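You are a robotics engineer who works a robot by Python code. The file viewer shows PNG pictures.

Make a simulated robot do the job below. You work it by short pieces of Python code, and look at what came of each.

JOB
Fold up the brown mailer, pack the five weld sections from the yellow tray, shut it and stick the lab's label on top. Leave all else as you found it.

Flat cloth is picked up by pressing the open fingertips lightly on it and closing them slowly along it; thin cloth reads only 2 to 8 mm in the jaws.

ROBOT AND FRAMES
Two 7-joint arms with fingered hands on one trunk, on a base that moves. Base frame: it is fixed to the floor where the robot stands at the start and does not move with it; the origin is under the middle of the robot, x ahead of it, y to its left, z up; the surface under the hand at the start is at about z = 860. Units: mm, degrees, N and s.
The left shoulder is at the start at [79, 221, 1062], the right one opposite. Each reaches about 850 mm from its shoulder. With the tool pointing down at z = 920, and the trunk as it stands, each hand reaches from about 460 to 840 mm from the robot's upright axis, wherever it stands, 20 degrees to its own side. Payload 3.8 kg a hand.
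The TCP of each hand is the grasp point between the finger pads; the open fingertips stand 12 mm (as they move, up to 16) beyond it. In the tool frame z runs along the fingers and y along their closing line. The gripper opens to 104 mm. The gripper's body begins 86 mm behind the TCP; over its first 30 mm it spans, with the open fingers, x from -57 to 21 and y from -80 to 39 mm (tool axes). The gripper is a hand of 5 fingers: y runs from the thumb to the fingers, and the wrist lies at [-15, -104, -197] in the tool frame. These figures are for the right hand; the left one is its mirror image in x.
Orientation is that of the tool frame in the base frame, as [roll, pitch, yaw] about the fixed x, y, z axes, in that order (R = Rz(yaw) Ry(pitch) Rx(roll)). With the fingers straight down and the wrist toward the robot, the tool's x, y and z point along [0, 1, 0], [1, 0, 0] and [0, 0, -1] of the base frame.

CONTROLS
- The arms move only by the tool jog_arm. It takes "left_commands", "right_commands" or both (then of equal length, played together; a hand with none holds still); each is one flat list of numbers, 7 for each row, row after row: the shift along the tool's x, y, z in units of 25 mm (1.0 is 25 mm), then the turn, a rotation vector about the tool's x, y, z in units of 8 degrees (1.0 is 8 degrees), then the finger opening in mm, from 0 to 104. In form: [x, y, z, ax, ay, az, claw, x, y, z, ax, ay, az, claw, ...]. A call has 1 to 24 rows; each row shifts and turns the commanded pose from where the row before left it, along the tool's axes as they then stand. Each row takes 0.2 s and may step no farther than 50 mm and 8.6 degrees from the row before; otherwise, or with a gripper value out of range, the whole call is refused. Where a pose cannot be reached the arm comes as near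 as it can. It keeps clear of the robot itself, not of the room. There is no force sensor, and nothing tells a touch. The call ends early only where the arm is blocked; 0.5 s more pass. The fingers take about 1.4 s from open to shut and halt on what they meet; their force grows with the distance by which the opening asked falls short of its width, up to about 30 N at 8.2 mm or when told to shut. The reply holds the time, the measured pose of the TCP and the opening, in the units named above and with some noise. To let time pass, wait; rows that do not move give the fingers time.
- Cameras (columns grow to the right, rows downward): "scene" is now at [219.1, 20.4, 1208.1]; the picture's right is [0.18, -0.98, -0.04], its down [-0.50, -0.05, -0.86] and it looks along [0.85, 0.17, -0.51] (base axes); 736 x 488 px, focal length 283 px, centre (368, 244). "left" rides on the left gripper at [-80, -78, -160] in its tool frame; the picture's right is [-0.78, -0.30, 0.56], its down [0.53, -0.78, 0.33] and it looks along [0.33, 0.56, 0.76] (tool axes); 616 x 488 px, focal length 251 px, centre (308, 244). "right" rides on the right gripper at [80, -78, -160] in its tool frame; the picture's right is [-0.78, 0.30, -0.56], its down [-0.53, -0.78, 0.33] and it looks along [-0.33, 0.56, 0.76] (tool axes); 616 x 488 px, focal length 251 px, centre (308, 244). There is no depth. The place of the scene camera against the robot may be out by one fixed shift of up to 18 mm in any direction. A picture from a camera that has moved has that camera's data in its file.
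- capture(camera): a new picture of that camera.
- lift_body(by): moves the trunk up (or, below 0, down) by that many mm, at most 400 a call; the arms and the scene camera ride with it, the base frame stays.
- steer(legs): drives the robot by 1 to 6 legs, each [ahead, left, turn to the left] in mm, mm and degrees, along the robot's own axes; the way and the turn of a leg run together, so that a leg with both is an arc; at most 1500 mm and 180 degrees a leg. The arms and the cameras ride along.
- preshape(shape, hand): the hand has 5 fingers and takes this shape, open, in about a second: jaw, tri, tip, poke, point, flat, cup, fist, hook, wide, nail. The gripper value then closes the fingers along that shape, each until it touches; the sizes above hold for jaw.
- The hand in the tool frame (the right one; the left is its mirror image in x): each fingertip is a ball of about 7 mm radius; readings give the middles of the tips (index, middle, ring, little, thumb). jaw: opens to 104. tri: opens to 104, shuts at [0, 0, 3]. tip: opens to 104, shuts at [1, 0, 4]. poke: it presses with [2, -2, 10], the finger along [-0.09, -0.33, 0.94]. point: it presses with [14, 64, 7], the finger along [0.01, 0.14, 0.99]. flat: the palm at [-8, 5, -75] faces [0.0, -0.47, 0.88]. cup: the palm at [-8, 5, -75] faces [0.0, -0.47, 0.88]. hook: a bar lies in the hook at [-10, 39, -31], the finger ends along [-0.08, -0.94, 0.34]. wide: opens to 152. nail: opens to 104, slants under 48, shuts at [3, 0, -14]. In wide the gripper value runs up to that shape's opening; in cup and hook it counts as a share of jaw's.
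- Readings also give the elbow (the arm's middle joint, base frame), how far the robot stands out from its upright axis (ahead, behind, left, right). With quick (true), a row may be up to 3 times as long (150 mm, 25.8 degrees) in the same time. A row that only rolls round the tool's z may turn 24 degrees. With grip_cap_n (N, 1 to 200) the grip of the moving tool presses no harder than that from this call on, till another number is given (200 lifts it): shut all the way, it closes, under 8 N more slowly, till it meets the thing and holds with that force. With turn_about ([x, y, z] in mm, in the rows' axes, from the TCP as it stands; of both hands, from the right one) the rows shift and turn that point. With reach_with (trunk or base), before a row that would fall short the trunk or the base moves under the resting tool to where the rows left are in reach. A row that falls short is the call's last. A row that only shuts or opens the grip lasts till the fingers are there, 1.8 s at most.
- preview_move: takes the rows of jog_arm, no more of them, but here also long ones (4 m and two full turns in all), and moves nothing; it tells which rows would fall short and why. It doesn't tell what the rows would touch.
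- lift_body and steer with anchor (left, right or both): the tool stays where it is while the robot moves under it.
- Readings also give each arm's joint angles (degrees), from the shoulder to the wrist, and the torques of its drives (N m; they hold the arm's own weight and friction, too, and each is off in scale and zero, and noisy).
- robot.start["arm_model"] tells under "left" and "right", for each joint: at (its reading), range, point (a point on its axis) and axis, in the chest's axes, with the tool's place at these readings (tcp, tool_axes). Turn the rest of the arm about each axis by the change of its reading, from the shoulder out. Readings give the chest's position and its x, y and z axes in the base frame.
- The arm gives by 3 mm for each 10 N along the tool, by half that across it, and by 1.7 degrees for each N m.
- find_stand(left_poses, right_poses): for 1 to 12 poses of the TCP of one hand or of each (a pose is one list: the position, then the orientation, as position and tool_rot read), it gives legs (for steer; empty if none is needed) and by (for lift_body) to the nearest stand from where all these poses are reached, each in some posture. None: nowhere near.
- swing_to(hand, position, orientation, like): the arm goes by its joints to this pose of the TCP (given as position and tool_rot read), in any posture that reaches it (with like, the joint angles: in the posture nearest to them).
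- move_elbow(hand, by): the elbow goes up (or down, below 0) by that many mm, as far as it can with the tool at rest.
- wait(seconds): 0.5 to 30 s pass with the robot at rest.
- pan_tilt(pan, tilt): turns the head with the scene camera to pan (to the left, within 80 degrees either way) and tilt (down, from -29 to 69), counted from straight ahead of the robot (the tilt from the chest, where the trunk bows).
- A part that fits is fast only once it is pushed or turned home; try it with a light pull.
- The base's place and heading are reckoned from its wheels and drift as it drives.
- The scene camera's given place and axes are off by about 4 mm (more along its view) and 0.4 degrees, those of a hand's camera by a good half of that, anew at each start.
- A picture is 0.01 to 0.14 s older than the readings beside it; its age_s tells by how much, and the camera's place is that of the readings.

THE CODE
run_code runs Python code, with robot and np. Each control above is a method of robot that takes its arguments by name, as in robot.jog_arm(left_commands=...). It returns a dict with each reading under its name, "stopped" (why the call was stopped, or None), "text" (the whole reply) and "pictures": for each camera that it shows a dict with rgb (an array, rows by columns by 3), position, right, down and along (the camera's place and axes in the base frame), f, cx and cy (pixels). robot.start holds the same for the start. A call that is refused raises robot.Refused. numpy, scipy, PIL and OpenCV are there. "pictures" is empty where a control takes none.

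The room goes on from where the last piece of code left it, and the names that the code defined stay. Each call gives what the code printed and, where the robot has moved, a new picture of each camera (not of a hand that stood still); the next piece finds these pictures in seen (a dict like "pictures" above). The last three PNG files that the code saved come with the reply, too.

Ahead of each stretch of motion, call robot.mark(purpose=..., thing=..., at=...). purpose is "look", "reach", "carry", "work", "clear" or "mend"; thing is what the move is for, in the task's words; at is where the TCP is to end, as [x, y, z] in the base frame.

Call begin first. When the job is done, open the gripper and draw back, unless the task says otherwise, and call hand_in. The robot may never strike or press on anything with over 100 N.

Request:
begin()

```text
The code runs in /workdir/runs/start0.
t: 0.0
left_position: [386.4, 443.4, 1008.0]
left_tool_rot: [179.9, 0.0, 90.0]
left_grip_width: 103.5
left_shape: jaw
left_fingertips: [[-5.9, 57.9, 3.5], [11.6, 59.1, 4.1], [28.0, 60.1, -0.2], [43.3, 56.5, -19.2], [0.2, -58.8, 2.7]]
left_joint angles: [17.8, 57.8, 48.0, 124.3, 72.5, -112.5, 9.3]
left_joint torques: [5.89, 10.3, 3.47, 0.57, -0.06, 0.8, 0.03]
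left_elbow: [106.1, 479.6, 926.2]
right_position: [454.8, -14.3, 1066.7]
right_tool_rot: [179.9, 0.0, 90.0]
right_grip_width: 103.7
right_shape: jaw
right_fingertips: [[5.9, 58.0, 3.7], [-11.1, 59.5, 3.6], [-28.4, 58.5, -0.7], [-43.2, 56.9, -18.9], [-0.1, -59.5, 2.3]]
right_joint angles: [112.8, 25.6, -62.3, 113.8, -108.9, 112.4, -101.9]
right_joint torques: [13.27, 1.52, 6.44, -1.45, -0.7, -0.3, 0.12]
right_elbow: [348.3, -325.4, 1117.2]
trunk travel left (down, up): [-150.0, 306.0]
robot x, y, heading: [3.5, 0.1, 0.0]
stands out: [532.0, 316.0, 547.0, 389.0]
chest position: [39.3, 0.2, 1072.0]
chest axes: [[0.97, 0.0, -0.243], [0.0, 1.0, -0.0001], [0.243, 0.0001, 0.97]]
head pan, tilt: [10.5, 16.6]
at 0 s; pictures: scene, right, left
```

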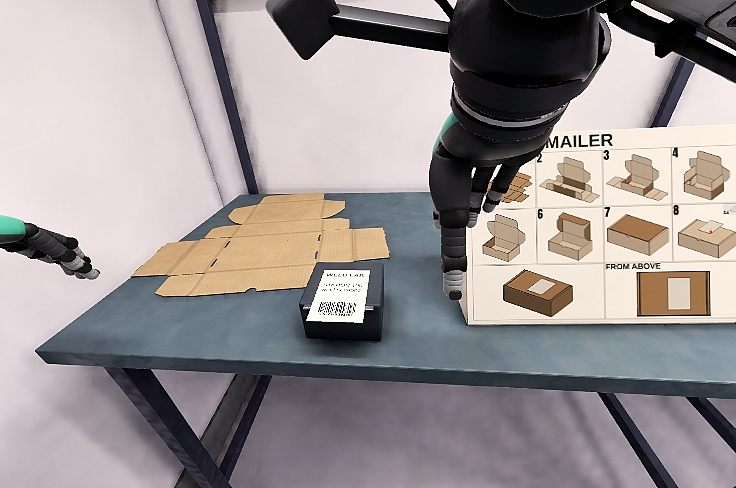

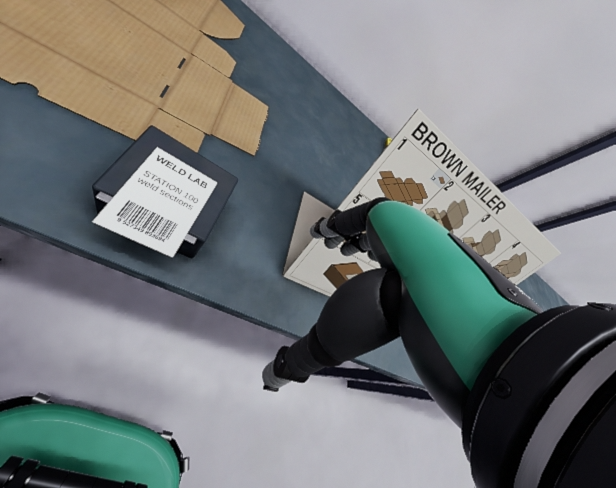

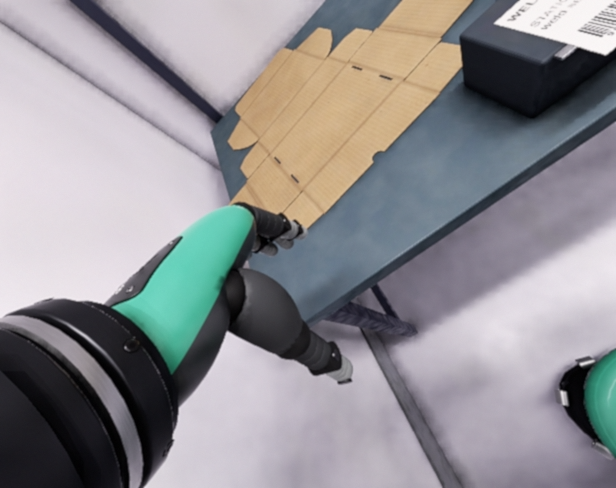

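```python
import numpy as np, cv2, json
from PIL import Image
print(robot.start.keys())
print(json.dumps(robot.start['arm_model'],default=lambda o: o.tolist() if hasattr(o,'tolist') else str(o)))
for k,p in robot.start['pictures'].items():
    print(k,{kk:(vv if kk!='rgb' else vv.shape) for kk,vv in p.items()})
def zoom(p,box,s,name):
    im=Image.fromarray(p['rgb']).crop(box)
    im=im.resize((int(im.width*s),int(im.height*s)),Image.LANCZOS); im.save(name)
P0=robot.start['pictures']
zoom(P0['scene'],(440,110,736,340),4,'a.png')
zoom(P0['scene'],(110,170,420,350),4,'b.png')
print([m for m in dir(robot) if not m.startswith('_')])
```

```text
dict_keys(['stopped', 'text', 't', 'left_position', 'left_tool_rot', 'left_grip_width', 'left_shape', 'left_fingertips', 'left_joint angles', 'left_joint torques', 'left_elbow', 'right_position', 'right_tool_rot', 'right_grip_width', 'right_shape', 'right_fingertips', 'right_joint angles', 'right_joint torques', 'right_elbow', 'trunk travel left (down, up)', 'robot x, y, heading', 'stands out', 'chest position', 'chest axes', 'head pan, tilt', 'pictures', 'arm_model'])
{"left": {"at": [17.84, 57.8, 48.03, 124.26, 72.48, -112.55, 9.29], "range": [[-66.0, 170.0], [-23.0, 147.0], [-147.0, 147.0], [2.0, 144.0], [-164.0, 164.0], [-115.0, 115.0], [-172.0, 172.0]], "point": [[39.7, 152.0, 0.2], [39.7, 221.0, 0.2], [54.0, 295.1, -44.2], [100.5, 479.8, -124.1], [140.7, 491.5, -23.4], [201.9, 458.2, 188.5], [244.7, 458.2, 153.9]], "axis": [[0.0, -1.0, -0.0001], [0.9518, 0.0, 0.3066], [-0.1634, -0.8463, 0.5071], [0.8812, -0.3562, -0.3106], [-0.2746, 0.149, -0.9499], [-0.1015, -0.9869, -0.1255], [-0.7778, 0.0001, 0.6285]], "slides": [false, false, false, false, false, false, false], "tcp": [351.2, 443.2, 22.5], "tool_axes": [[0.0001, 1.0, 0.0],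 [0.97, -0.0001, 0.243], [0.243, -0.0001, -0.97]]}, "right": {"at": [112.76, 25.64, -62.29, 113.77, -108.86, 112.39, -101.88], "range": [[-66.0, 170.0], [-23.0, 147.0], [-147.0, 147.0], [2.0, 144.0], [-164.0, 164.0], [-115.0, 115.0], [-172.0, 172.0]], "point": [[39.7, -152.2, 0.2], [39.7, -221.2, 0.2], [112.5, -259.1, 30.7], [287.5, -324.0, 119.1], [293.6, -231.2, 176.2], [254.2, -29.4, 262.6], [297.0, -29.4, 228.0]], "axis": [[0.0, -1.0, -0.0001], [0.3871, 0.0001, -0.922], [0.8312, -0.4328, 0.3489], [-0.5283, -0.4193, 0.7383], [-0.1766, 0.9048, 0.3875], [-0.6151, 0.2059, -0.761], [0.7777, 0.0, -0.6286]], "slides": [false, false, false, false, false, false, false], "tcp": [403.4, -14.4, 96.6], "tool_axes": [[0.0, 1.0, 0.0], [0.9701, 0.0, 0.2428], [0.2428, 0.0, -0.9701]]}}
scene {'position': array([ 219.1,   20.4, 1208.1]), 'right': array([ 0.1761, -0.9834, -0.044 ]), 'down': array([-0.5048, -0.0518, -0.8617]), 'along': array([ 0.8451,  0.1739, -0.5055]), 'f': 282.6, 'cx': 368.0, 'cy': 244.0, 'age_s': 0.112, 'rgb': (488, 736, 3)}
right {'position': array([ 378.1,   66.1, 1226.8]), 'right': array([ 0.2966, -0.7774,  0.5547]), 'down': array([-0.7775, -0.5339, -0.3325]), 'along': array([ 0.5547, -0.3326, -0.7627]), 'f': 250.9, 'cx': 308.0, 'cy': 244.0, 'age_s': 0.084, 'rgb': (488, 616, 3)}
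left {'position': array([ 310.3,  363.8, 1166.9]), 'right': array([-0.2967, -0.7763, -0.5562]), 'down': array([-0.7772,  0.5347, -0.3319]), 'along': array([ 0.555 ,  0.3339, -0.762 ]), 'f': 250.9, 'cx': 308.0, 'cy': 244.0, 'age_s': 0.094, 'rgb': (488, 616, 3)}
['Refused', 'start']
at 0 s; pictures: a.png, b.png
```

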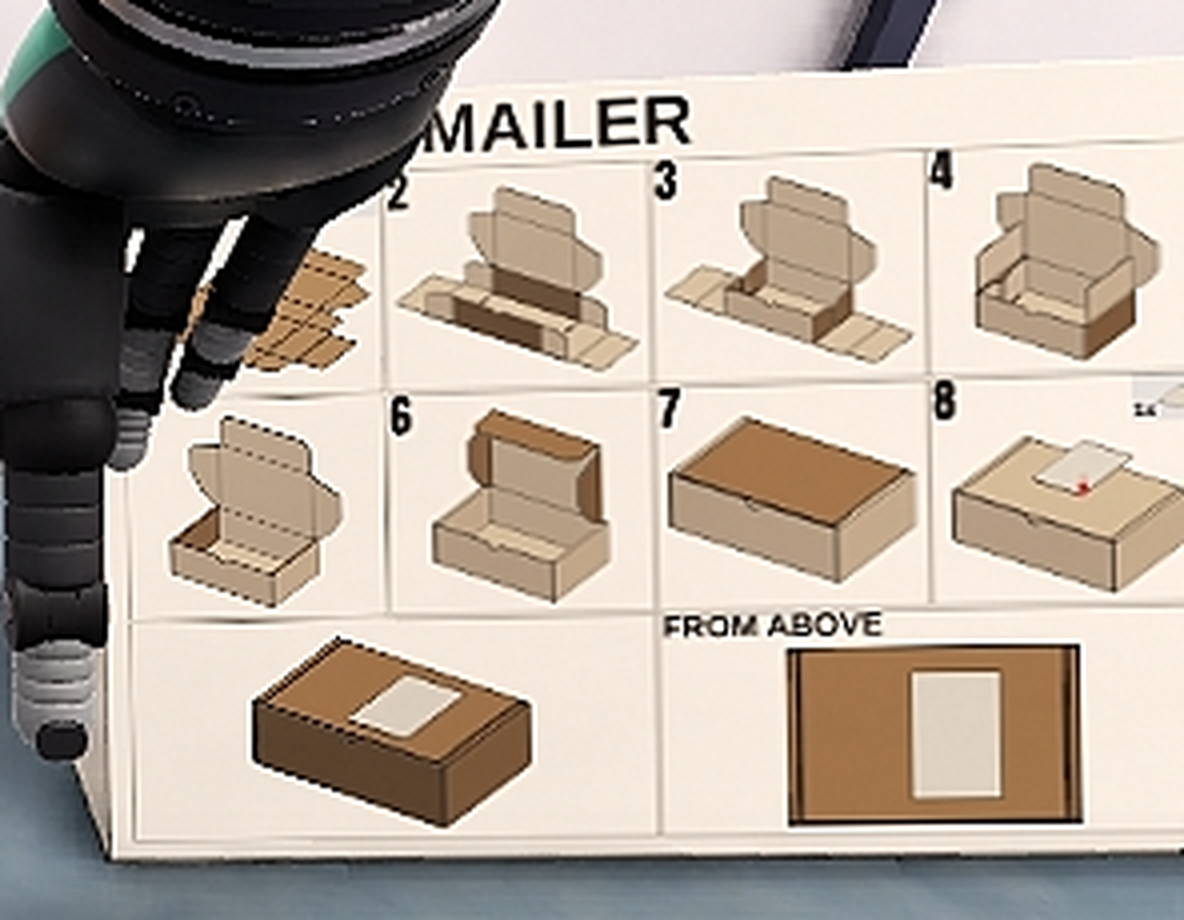

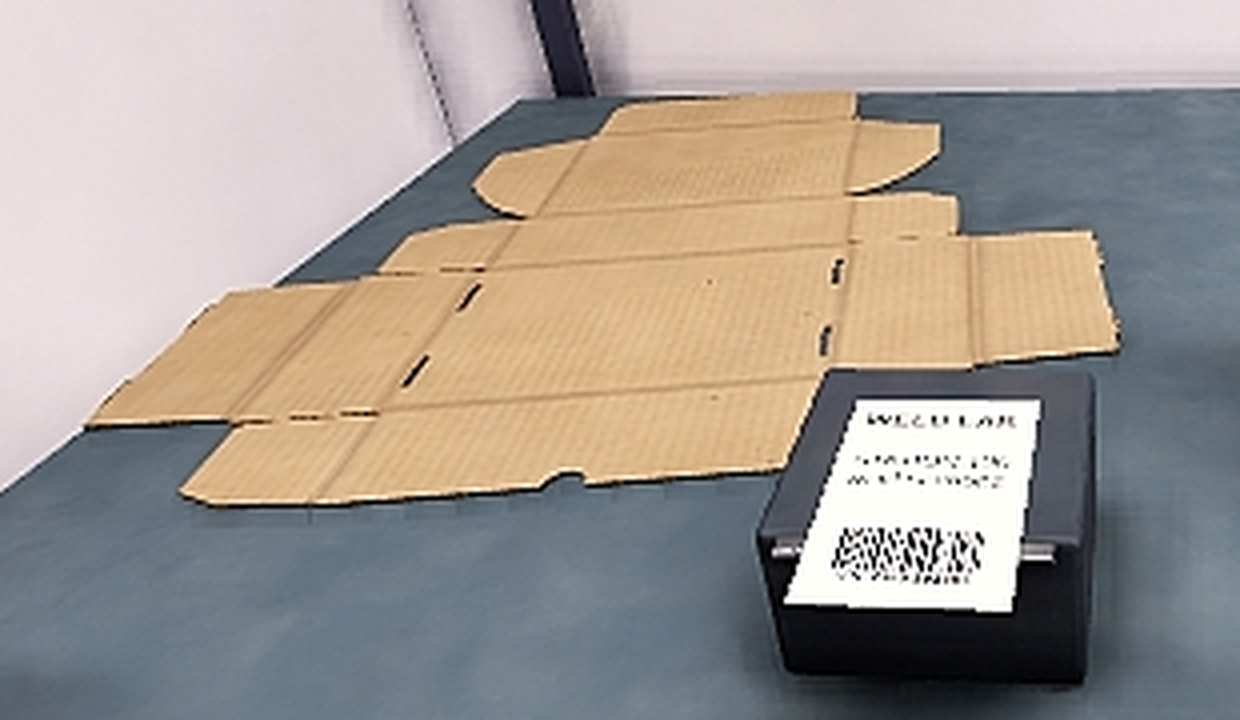

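```python
from scipy.spatial.transform import Rotation as Rot
def ray(p,u,v):
    d=p['along']+p['right']*(u-p['cx'])/p['f']+p['down']*(v-p['cy'])/p['f']
    return np.array(p['position'],float),d/np.linalg.norm(d)
def onz(p,u,v,z=860):
    o,d=ray(p,u,v); return o+d*(z-o[2])/d[2]
def proj(p,X):
    X=np.asarray(X,float)-p['position']
    z=X@p['along']; return np.stack([p['cx']+p['f']*(X@p['right'])/z,p['cy']+p['f']*(X@p['down'])/z],-1)
def tri(obs):
    A=np.zeros((3,3));b=np.zeros(3)
    for p,u,v in obs:
        o,d=ray(p,u,v);M=np.eye(3)-np.outer(d,d);A+=M;b+=M@o
    X=np.linalg.solve(A,b)
    return X,[np.round(proj(p,X)-[u,v],1) for p,u,v in obs]
def ortho(p,x0,x1,y0,y1,z=860,s=1.5,name=None,grid=50):
    xs=x1-np.arange(int((x1-x0)*s))/s; ys=y1-np.arange(int((y1-y0)*s))/s
    X,Y=np.meshgrid(xs,ys,indexing='ij')
    W=np.stack([X,Y,np.full_like(X,z)],-1)
    uv=proj(p,W).astype(np.float32)
    im=cv2.remap(p['rgb'],uv[...,0]-0.5,uv[...,1]-0.5,cv2.INTER_CUBIC)
    im[((W-p['position'])@p['along'])<0]=0
    im=im.copy()
    if grid:
        ov=im.copy()
        for x in range(int(np.ceil(x0/grid))*grid,int(x1),grid):
            r=int((x1-x)*s); cv2.line(ov,(0,r),(im.shape[1],r),(255,255,0),1); cv2.putText(im,str(x),(2,r-2),0,0.45,(255,0,0),1);cv2.putText(ov,str(x),(2,r-2),0,0.45,(255,0,0),1)
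        for y in range(int(np.ceil(y0/grid))*grid,int(y1),grid):
            c=int((y1-y)*s); cv2.line(ov,(c,0),(c,im.shape[0]),(255,255,0),1); cv2.putText(im,str(y),(c+2,12),0,0.45,(255,0,0),1);cv2.putText(ov,str(y),(c+2,12),0,0.45,(255,0,0),1)
        im=cv2.addWeighted(im,0.75,ov,0.25,0)
    if name: Image.fromarray(im).save(name)
    return im
ortho(P0['scene'],400,1150,-100,750,name='a.png',s=1.4)
ortho(P0['left'],400,1150,-100,750,name='b.png',s=1.4)
ortho(P0['right'],400,1150,-400,450,name='c.png',s=1.4)
```

```text
at 0 s; pictures: a.png, b.png, c.png
```

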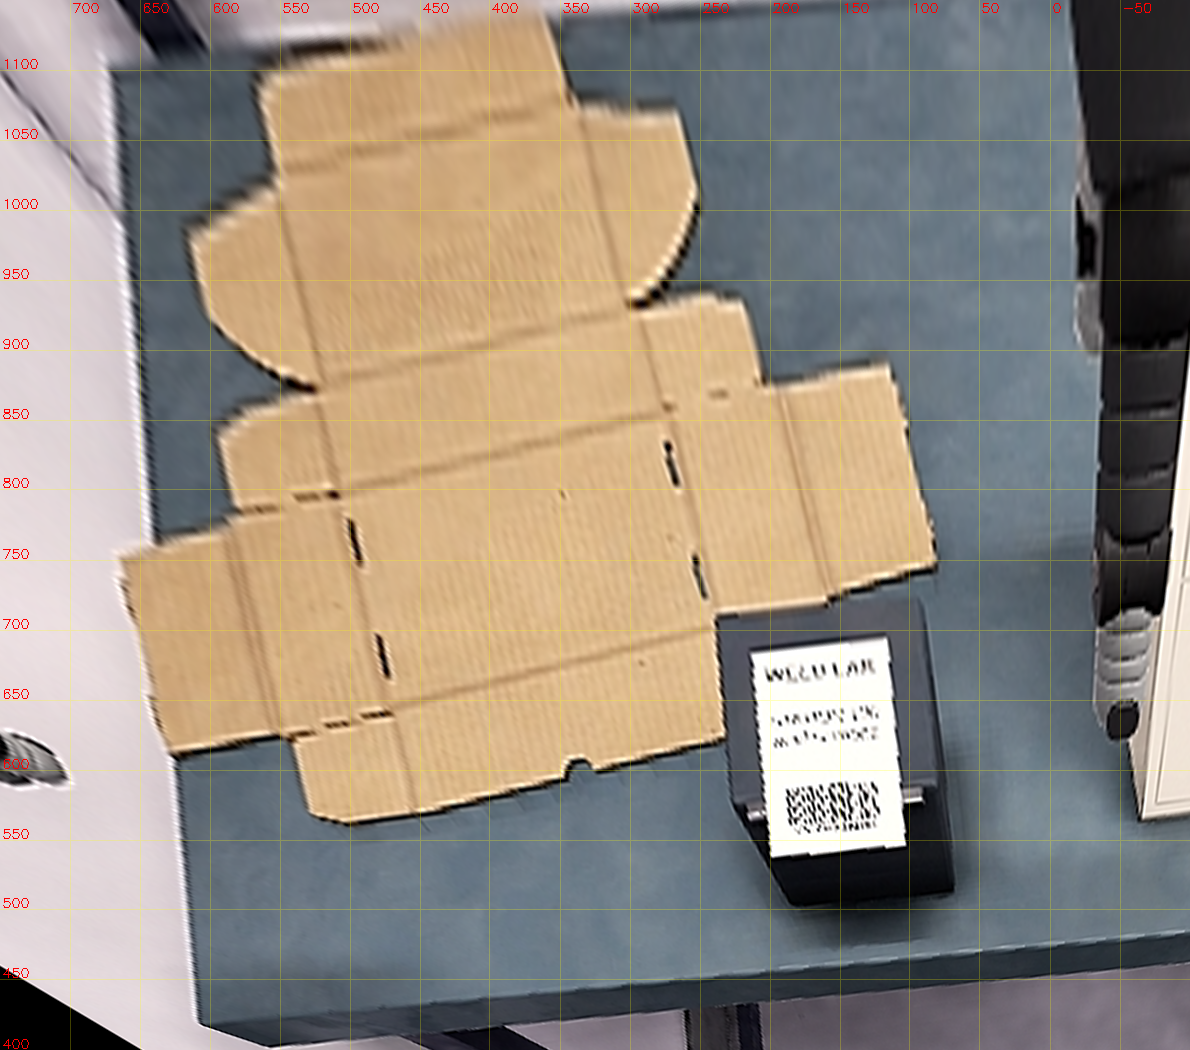

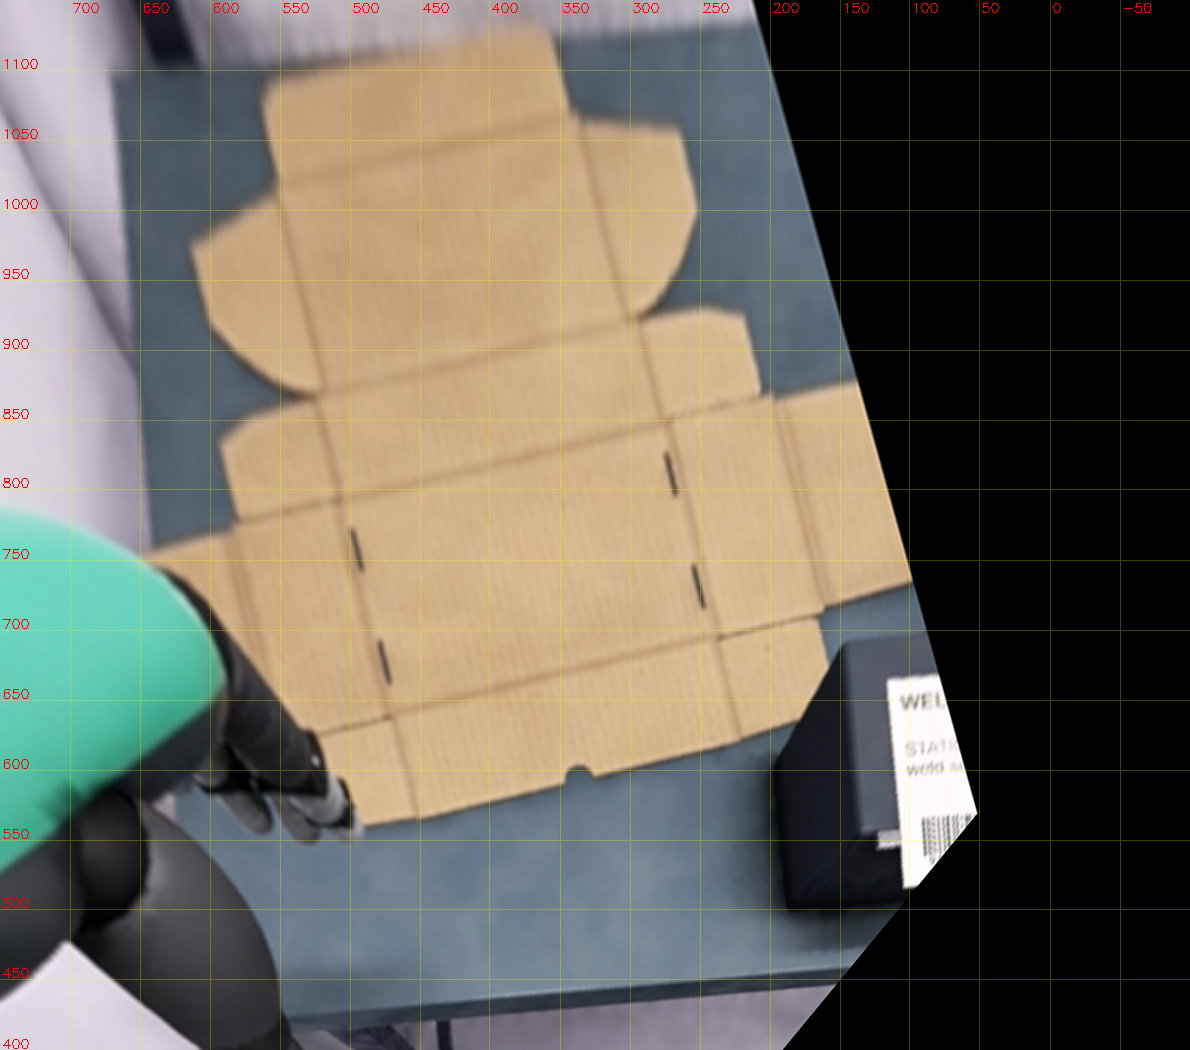

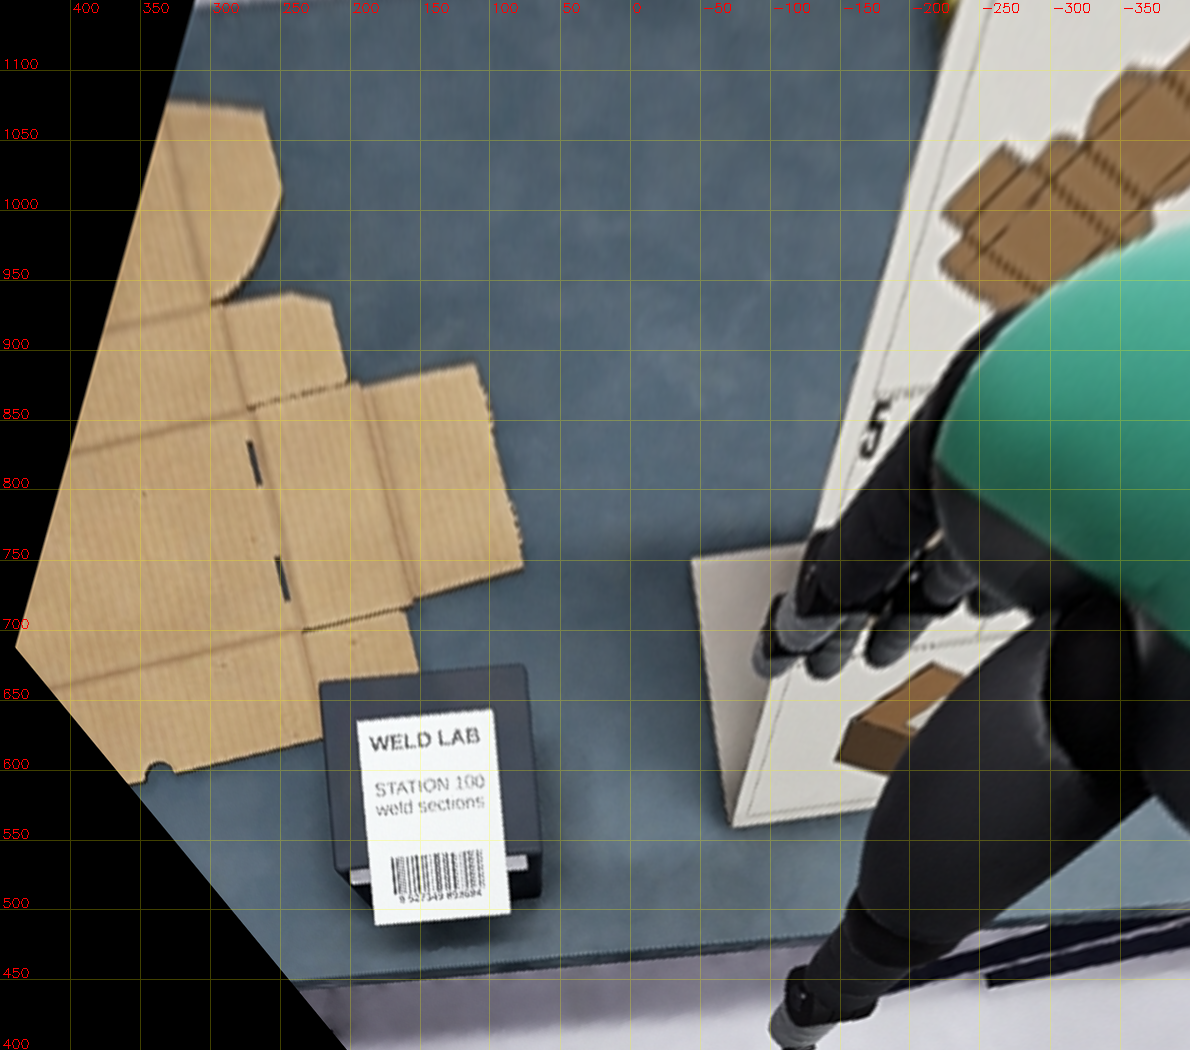

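```python
a=ortho(P0['left'],-200,1200,-500,900,z=0,s=0.7,grid=100)
b=ortho(P0['right'],-200,1200,-500,900,z=0,s=0.7,grid=100)
Image.fromarray(np.hstack([a,b])).save('a.png')
ortho(P0['scene'],-200,1400,-900,900,z=0,s=0.6,grid=100,name='b.png')
zoom(P0['right'],(330,90,600,320),4,'c.png')
```

```text
at 0 s; pictures: a.png, b.png, c.png
```

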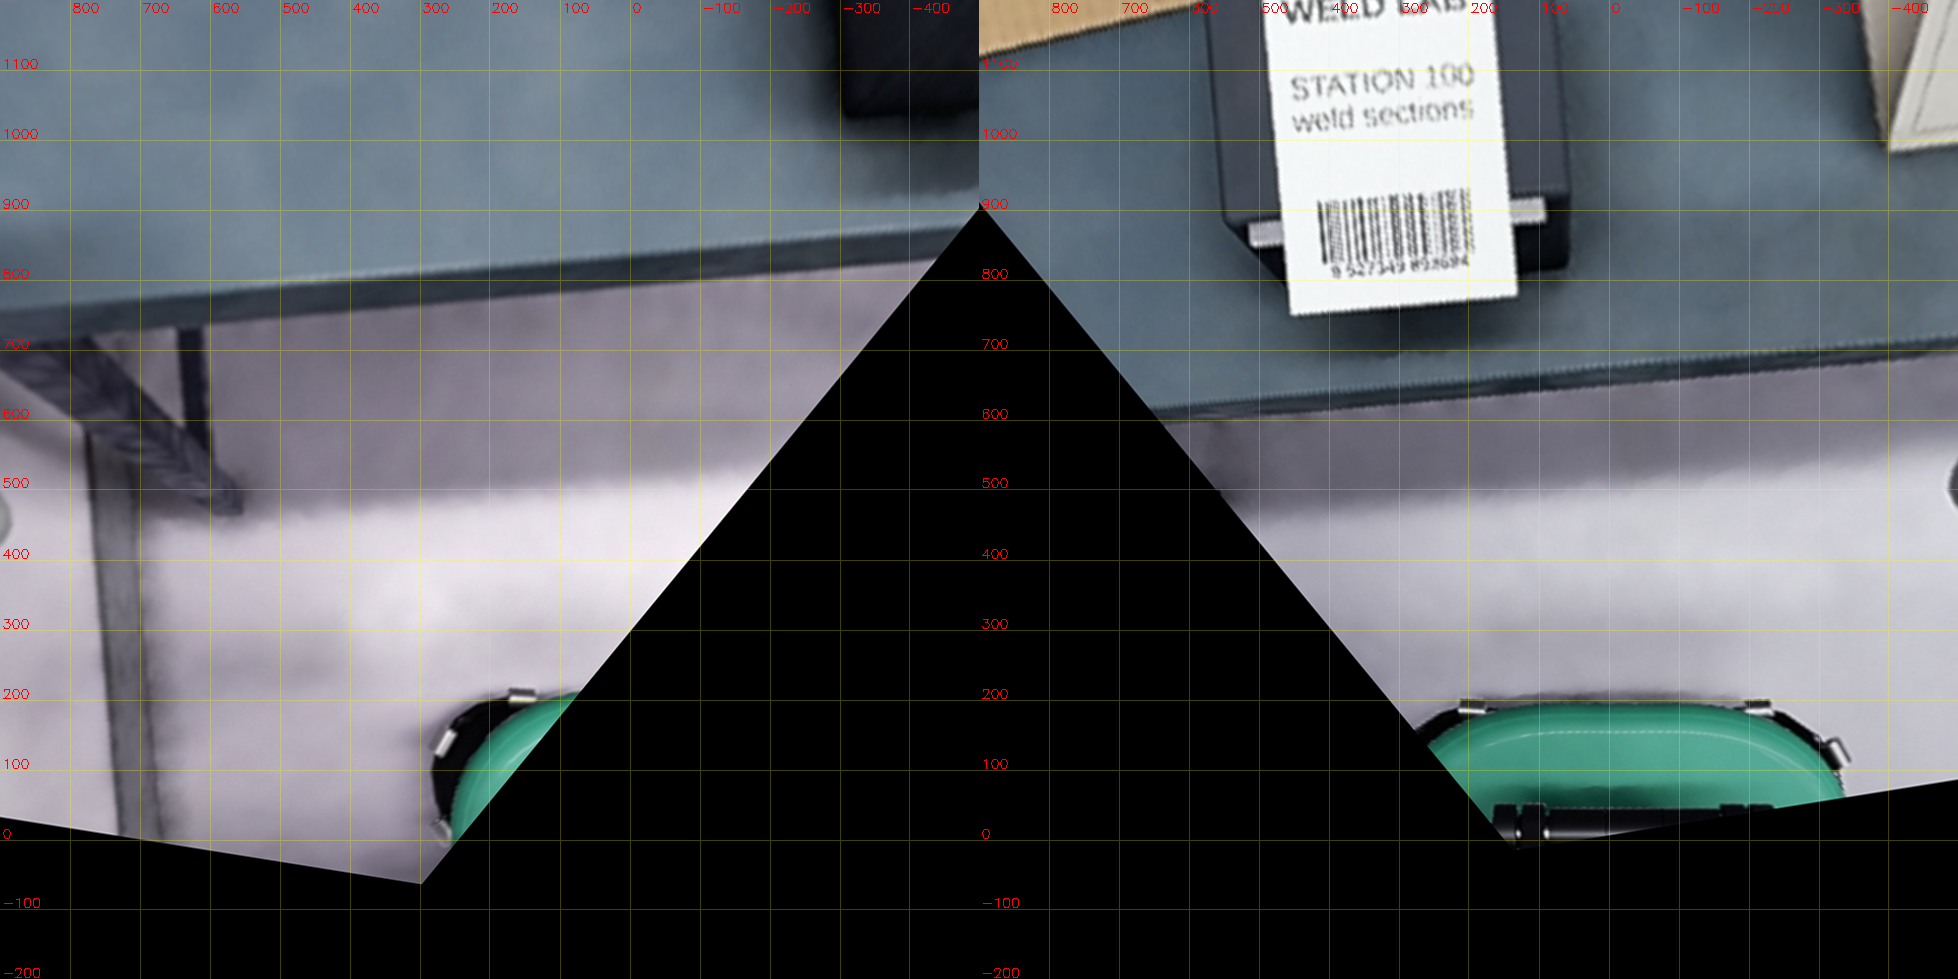

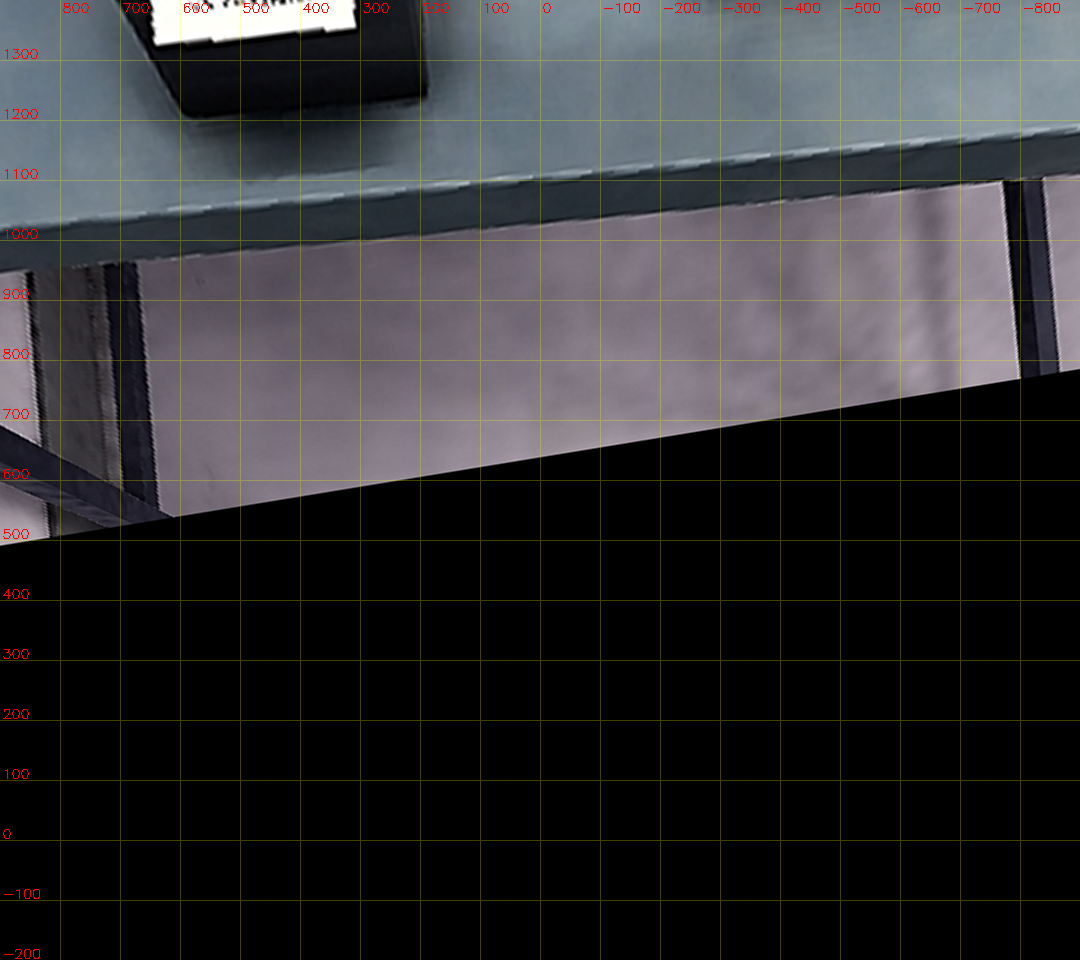

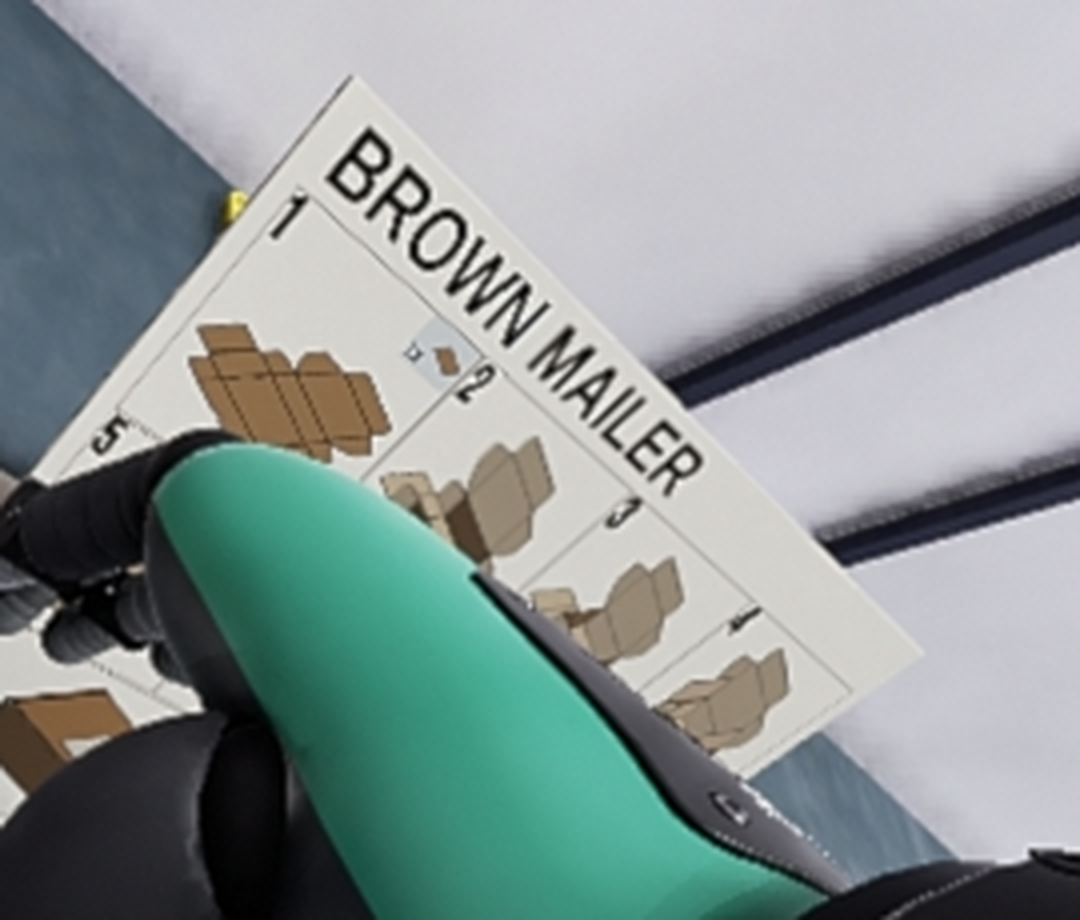

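```python
def crop(p,box,s):
    im=Image.fromarray(p['rgb']).crop(box)
    return np.array(im.resize((int(im.width*s),int(im.height*s)),Image.BICUBIC))
a=np.hstack([crop(P0['right'],(250,330,320,400),8),crop(P0['left'],(295,325,365,395),8)])
b=np.hstack([crop(P0['right'],(300,195,370,265),8),crop(P0['left'],(245,195,315,265),8)])
Image.fromarray(np.vstack([a,b])).save('a.png')
a=np.hstack([crop(P0['scene'],(0,190,120,310),6),crop(P0['scene'],(410,190,530,310),6)])
Image.fromarray(a).save('b.png')
```

```text
at 0 s; pictures: a.png, b.png
```

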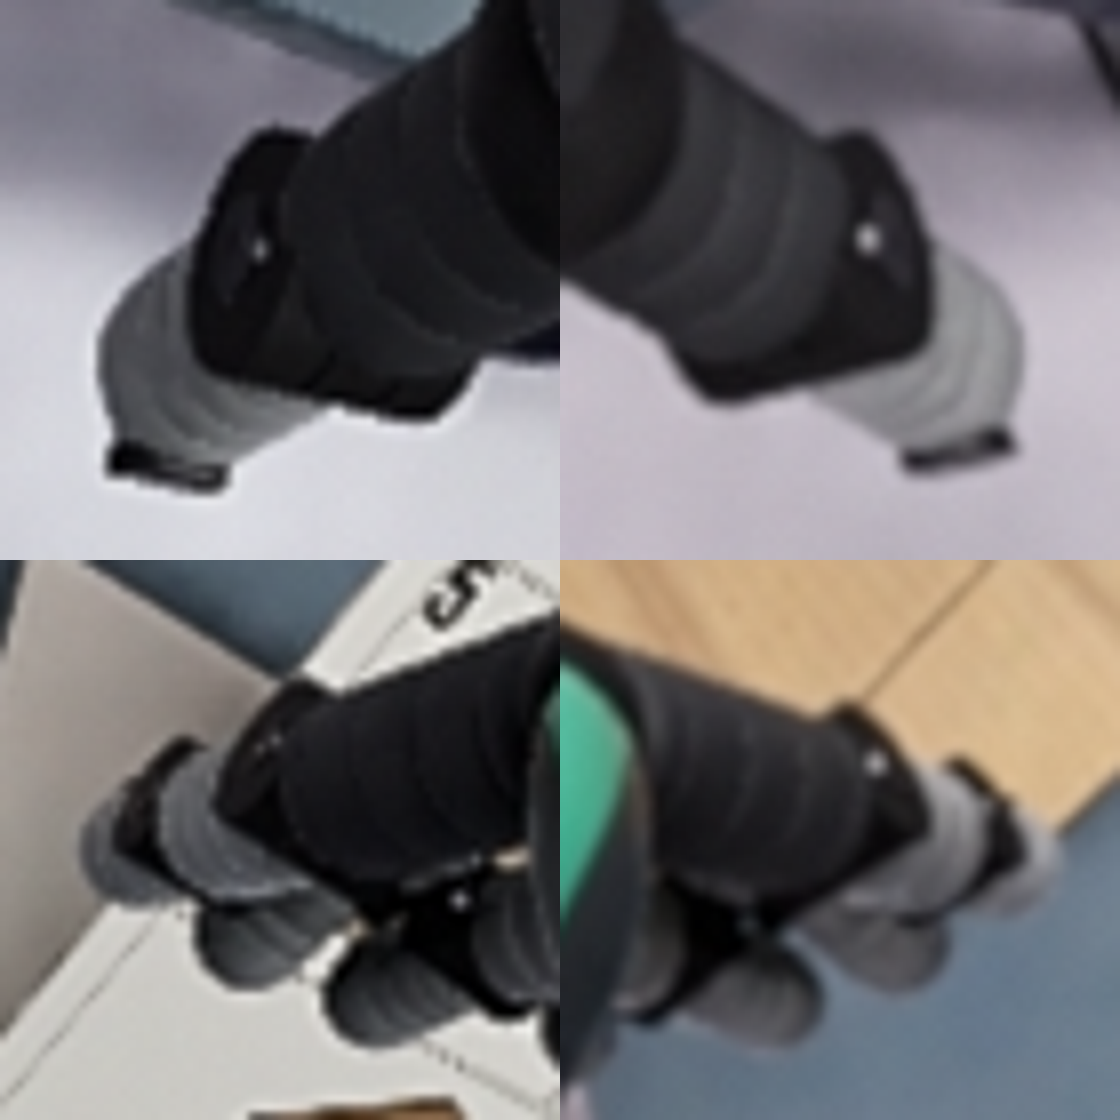

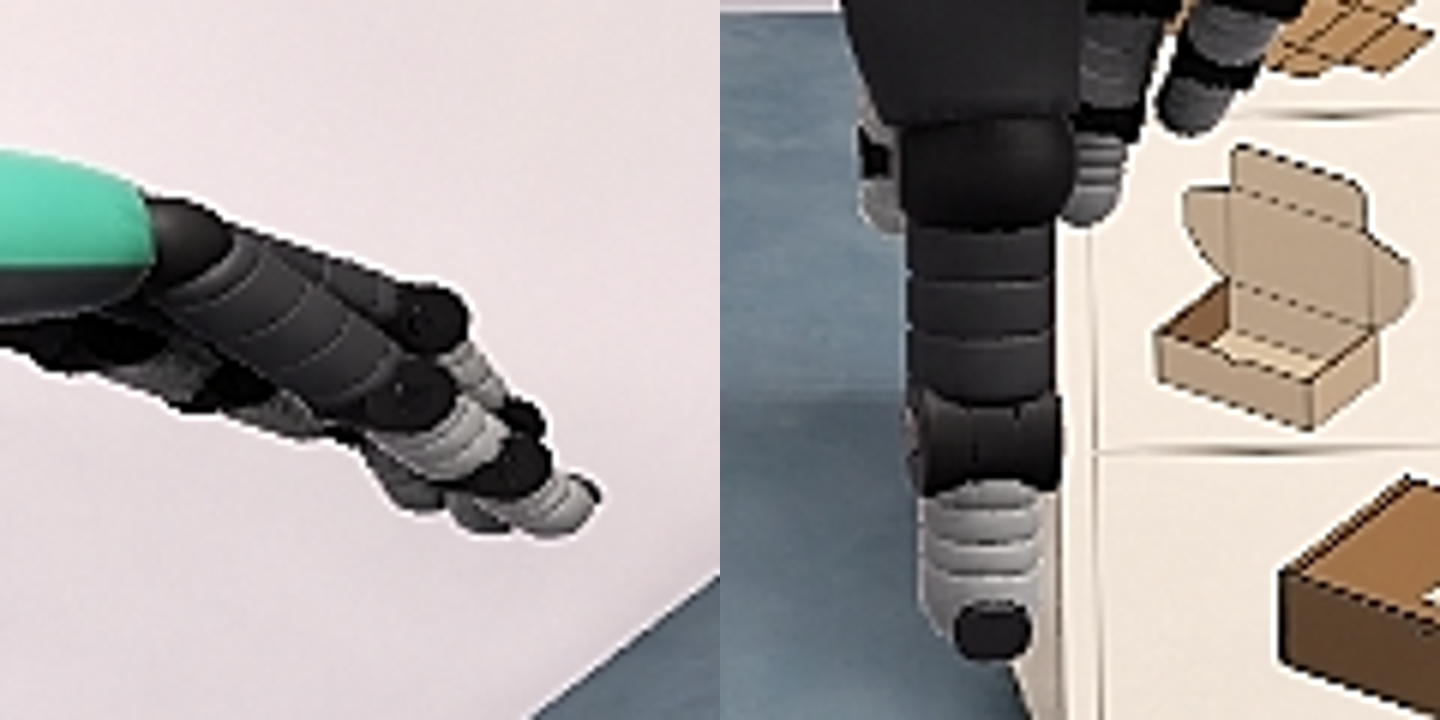

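```python
from scipy.optimize import least_squares
AM=robot.start['arm_model']
S=dict(robot.start)
def rpy2R(r): return Rot.from_euler('xyz',r,degrees=True).as_matrix()
def R2rpy(R): return Rot.from_matrix(R).as_euler('xyz',degrees=True)
def RV(v): return Rot.from_rotvec(np.radians(np.asarray(v,float))).as_matrix()
def Rx(a): return RV([a,0,0])
def Ry(a): return RV([0,a,0])
def Rz(a): return RV([0,0,a])
def rod(ax,a):
    K=np.array([[0,-ax[2],ax[1]],[ax[2],0,-ax[0]],[-ax[1],ax[0],0]])
    return np.eye(3)+np.sin(a)*K+(1-np.cos(a))*K@K
_AM={}
for h in AM:
    m=AM[h]; ax=np.array(m['axis'],float); ax/=np.linalg.norm(ax,axis=1)[:,None]
    T=np.array(m['tool_axes'],float).T; U,_,V=np.linalg.svd(T)
    _AM[h]=dict(at=np.array(m['at']),ax=ax,pt=np.array(m['point'],float),tcp=np.array(m['tcp'],float),T=U@V,rng=np.array(m['range'],float))
def chest_now(): return np.array(S['chest position'],float),np.array(S['chest axes'],float).T
def fk(h,q,chest=None,jac=False):
    m=_AM[h]; c,C=chest or chest_now()
    R=C.copy(); t=c.copy(); pts=[];axs=[]
    for i in range(7):
        pts.append(R@m['pt'][i]+t); axs.append(R@m['ax'][i])
        Ri=rod(m['ax'][i],np.radians(q[i]-m['at'][i]))
        t=t+R@(m['pt'][i]-Ri@m['pt'][i]); R=R@Ri
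    p=R@m['tcp']+t; RR=R@m['T']
    if jac:
        axs=np.array(axs);pts=np.array(pts)
        J=np.vstack([np.cross(axs,p-pts).T,axs.T*200])
        return p,RR,pts,J
    return p,RR,np.array(pts)
def rotlog(R):
    return Rot.from_matrix(R).as_rotvec()
def ik(h,p,R,q0,chest=None,it=60,cen=0.0):
    m=_AM[h]; q=np.array(q0,float); lo=m['rng'][:,0]+1; hi=m['rng'][:,1]-1
    for k in range(it):
        pp,RR,pts,J=fk(h,q,chest,True)
        e=np.r_[p-pp,rotlog(R@RR.T)*200]
        if np.linalg.norm(e)<0.05 and cen==0: break
        w=np.ones(7)
        for _ in range(3):
            Jw=J*w
            Ji=Jw.T@np.linalg.inv(Jw@Jw.T+np.eye(6)*50)
            dq=np.degrees(Ji@e)*w
            bad=((q+dq<lo)&(dq<0)&(q<lo+.5))|((q+dq>hi)&(dq>0)&(q>hi-.5))
            if not bad.any(): break
            w[bad]=0
        if cen and k<it-8:
            g=-((q-(lo+hi)/2)/((hi-lo)/2))**3*cen
            dq+= (np.eye(7)-np.linalg.pinv(J)@J)@g
        s=np.abs(dq).max()
        if s>20: dq*=20/s
        q=np.clip(q+dq,lo,hi)
    pp,RR,pts=fk(h,q,chest)
    return q,np.linalg.norm(p-pp),np.degrees(np.linalg.norm(rotlog(R@RR.T))),pts
np.set_printoptions(precision=1,suppress=True,linewidth=170)
for h in ('left','right'):
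    p,R,pts=fk(h,S[h+'_joint angles']); print(h,p,R2rpy(R),pts[3],pts[5], R.T@(pts[5]-p))
RD=rpy2R([180,0,90])
th=13.6
for hand,pp in (('left',[600,450,880]),('left',[900,560,880]),('right',[750,374,880]),('right',[816,90,880])):
    pass
r=robot.find_stand(left_poses=[[600,450,880,180,0,103],[880,560,880,180,0,103]],right_poses=[[750,374,880,180,0,103],[816,90,880,180,0,193],[930,230,880,180,0,103]])
print(r['text'])
```

```text
left [ 385.6  443.1 1008.2] [-180.    -0.    89.9] [106.5 480.  927.1] [ 281.1  458.1 1205.5] [  15.  -104.5 -197.3]
right [ 453.9  -14.  1067.9] [179.9   0.   90.1] [ 347.2 -323.6 1117.9] [ 349.3  -28.9 1265. ] [ -15.  -104.4 -197.2]
legs: [[225.0, 150.0, 0.0], [0.0, 0.0, 15.0]]
by: -100.0
at 0 s; pictures: scene
```

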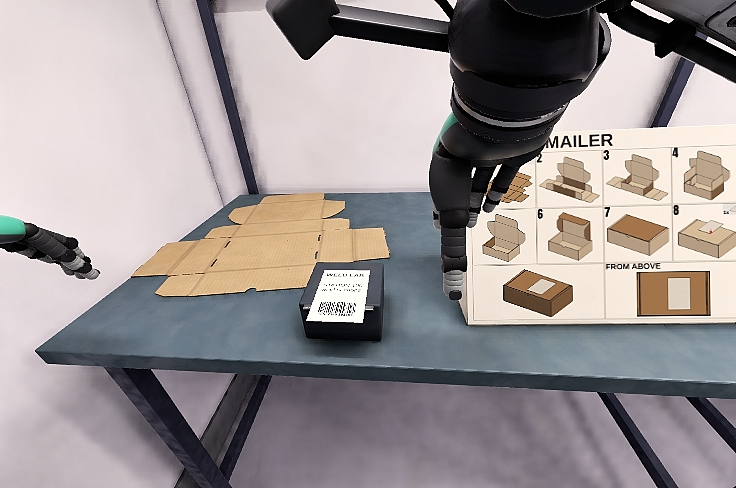

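```python
LOG=[]
def upd(r):
    global S
    for k,v in r.items():
        if k not in('pictures','text'): S[k]=v
    LOG.append(dict(S))
    return r
def pose(h): return np.array(S[h+'_position'],float),rpy2R(S[h+'_tool_rot'])
def show(hs=('left','right')):
    for h in hs:
        print(h,np.array(S[h+'_position']),np.array(S[h+'_tool_rot']),'grip',S[h+'_grip_width'],S[h+'_shape'],'q',np.array(S[h+'_joint angles']),'elbow',np.array(S[h+'_elbow']))
    print('t',S['t'],'stopped',S['stopped'],'base',S['robot x, y, heading'],'chest',S['chest position'])
robot.mark(purpose='look',thing='brown mailer and yellow tray',at=[455,-14,1290])
r=upd(robot.lift_body(by=220)); print(r['text'])
```

```text
t: 3.2
left_position: [387.7, 443.2, 1226.9]
left_tool_rot: [-179.8, 0.1, 89.9]
left_grip_width: 103.5
left_shape: jaw
left_fingertips: [[-5.9, 57.9, 3.5], [11.6, 59.1, 4.1], [28.0, 60.1, -0.2], [43.3, 56.5, -19.2], [0.2, -58.8, 2.7]]
left_joint angles: [16.2, 58.4, 30.4, 116.1, 65.3, -106.6, 8.3]
left_joint torques: [8.18, 10.58, 3.86, 1.36, 0.04, 0.7, 0.12]
left_elbow: [77.6, 477.9, 1166.4]
right_position: [455.9, -14.0, 1285.8]
right_tool_rot: [-179.7, 0.2, 89.9]
right_grip_width: 103.7
right_shape: jaw
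right_fingertips: [[5.9, 58.0, 3.7], [-11.1, 59.5, 3.6], [-28.4, 58.5, -0.7], [-43.2, 56.9, -18.9], [-0.1, -59.5, 2.3]]
right_joint angles: [106.7, 27.6, -75.2, 104.0, -107.4, 98.7, -107.4]
right_joint torques: [14.85, 1.18, 7.37, -1.74, -0.63, -0.28, 0.05]
right_elbow: [278.3, -330.6, 1375.9]
trunk travel left (down, up): [-370.0, 86.0]
robot x, y, heading: [3.5, 0.1, 0.0]
stands out: [533.0, 316.0, 546.0, 397.0]
chest position: [-23.1, 1.1, 1297.8]
chest axes: [[0.9997, 0.0, -0.0225], [0.0, 1.0, -0.0002], [0.0225, 0.0002, 0.9997]]
head pan, tilt: [10.5, 16.6]
at 3 s; pictures: scene, right, left
```

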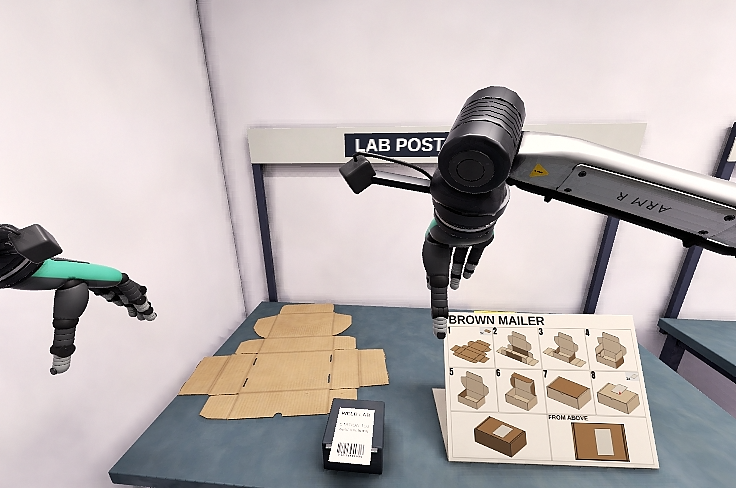

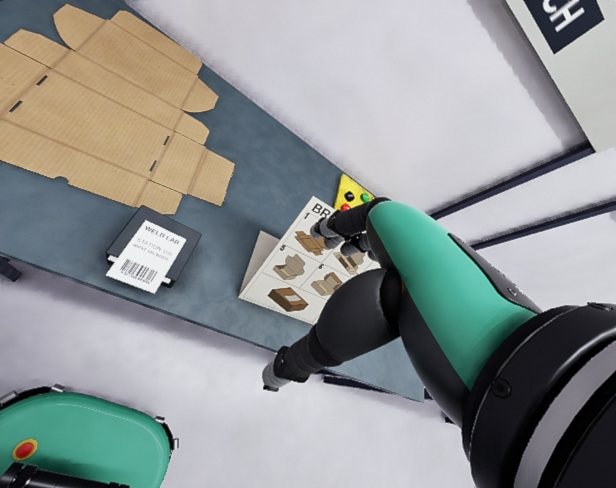

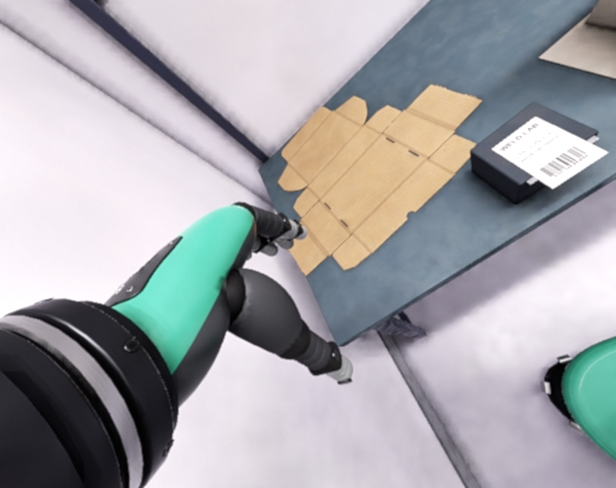

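```python
P1=dict(seen)
for k,p in P1.items(): print(k,p['position'],p['along'])
zoom(P1['right'],(290,150,410,260),8,'a.png')
zoom(P1['scene'],(425,295,675,480),5,'b.png')
ortho(P1['right'],400,1200,-500,700,name='c.png',s=1.1)
```

```text
scene [ 121.    20.5 1470.6] [ 0.9  0.2 -0.3]
right [ 380.6   66.2 1445.5] [ 0.6 -0.3 -0.8]
left [ 311.2  364.4 1385.8] [ 0.6  0.3 -0.8]
at 3 s; pictures: a.png, b.png, c.png
```

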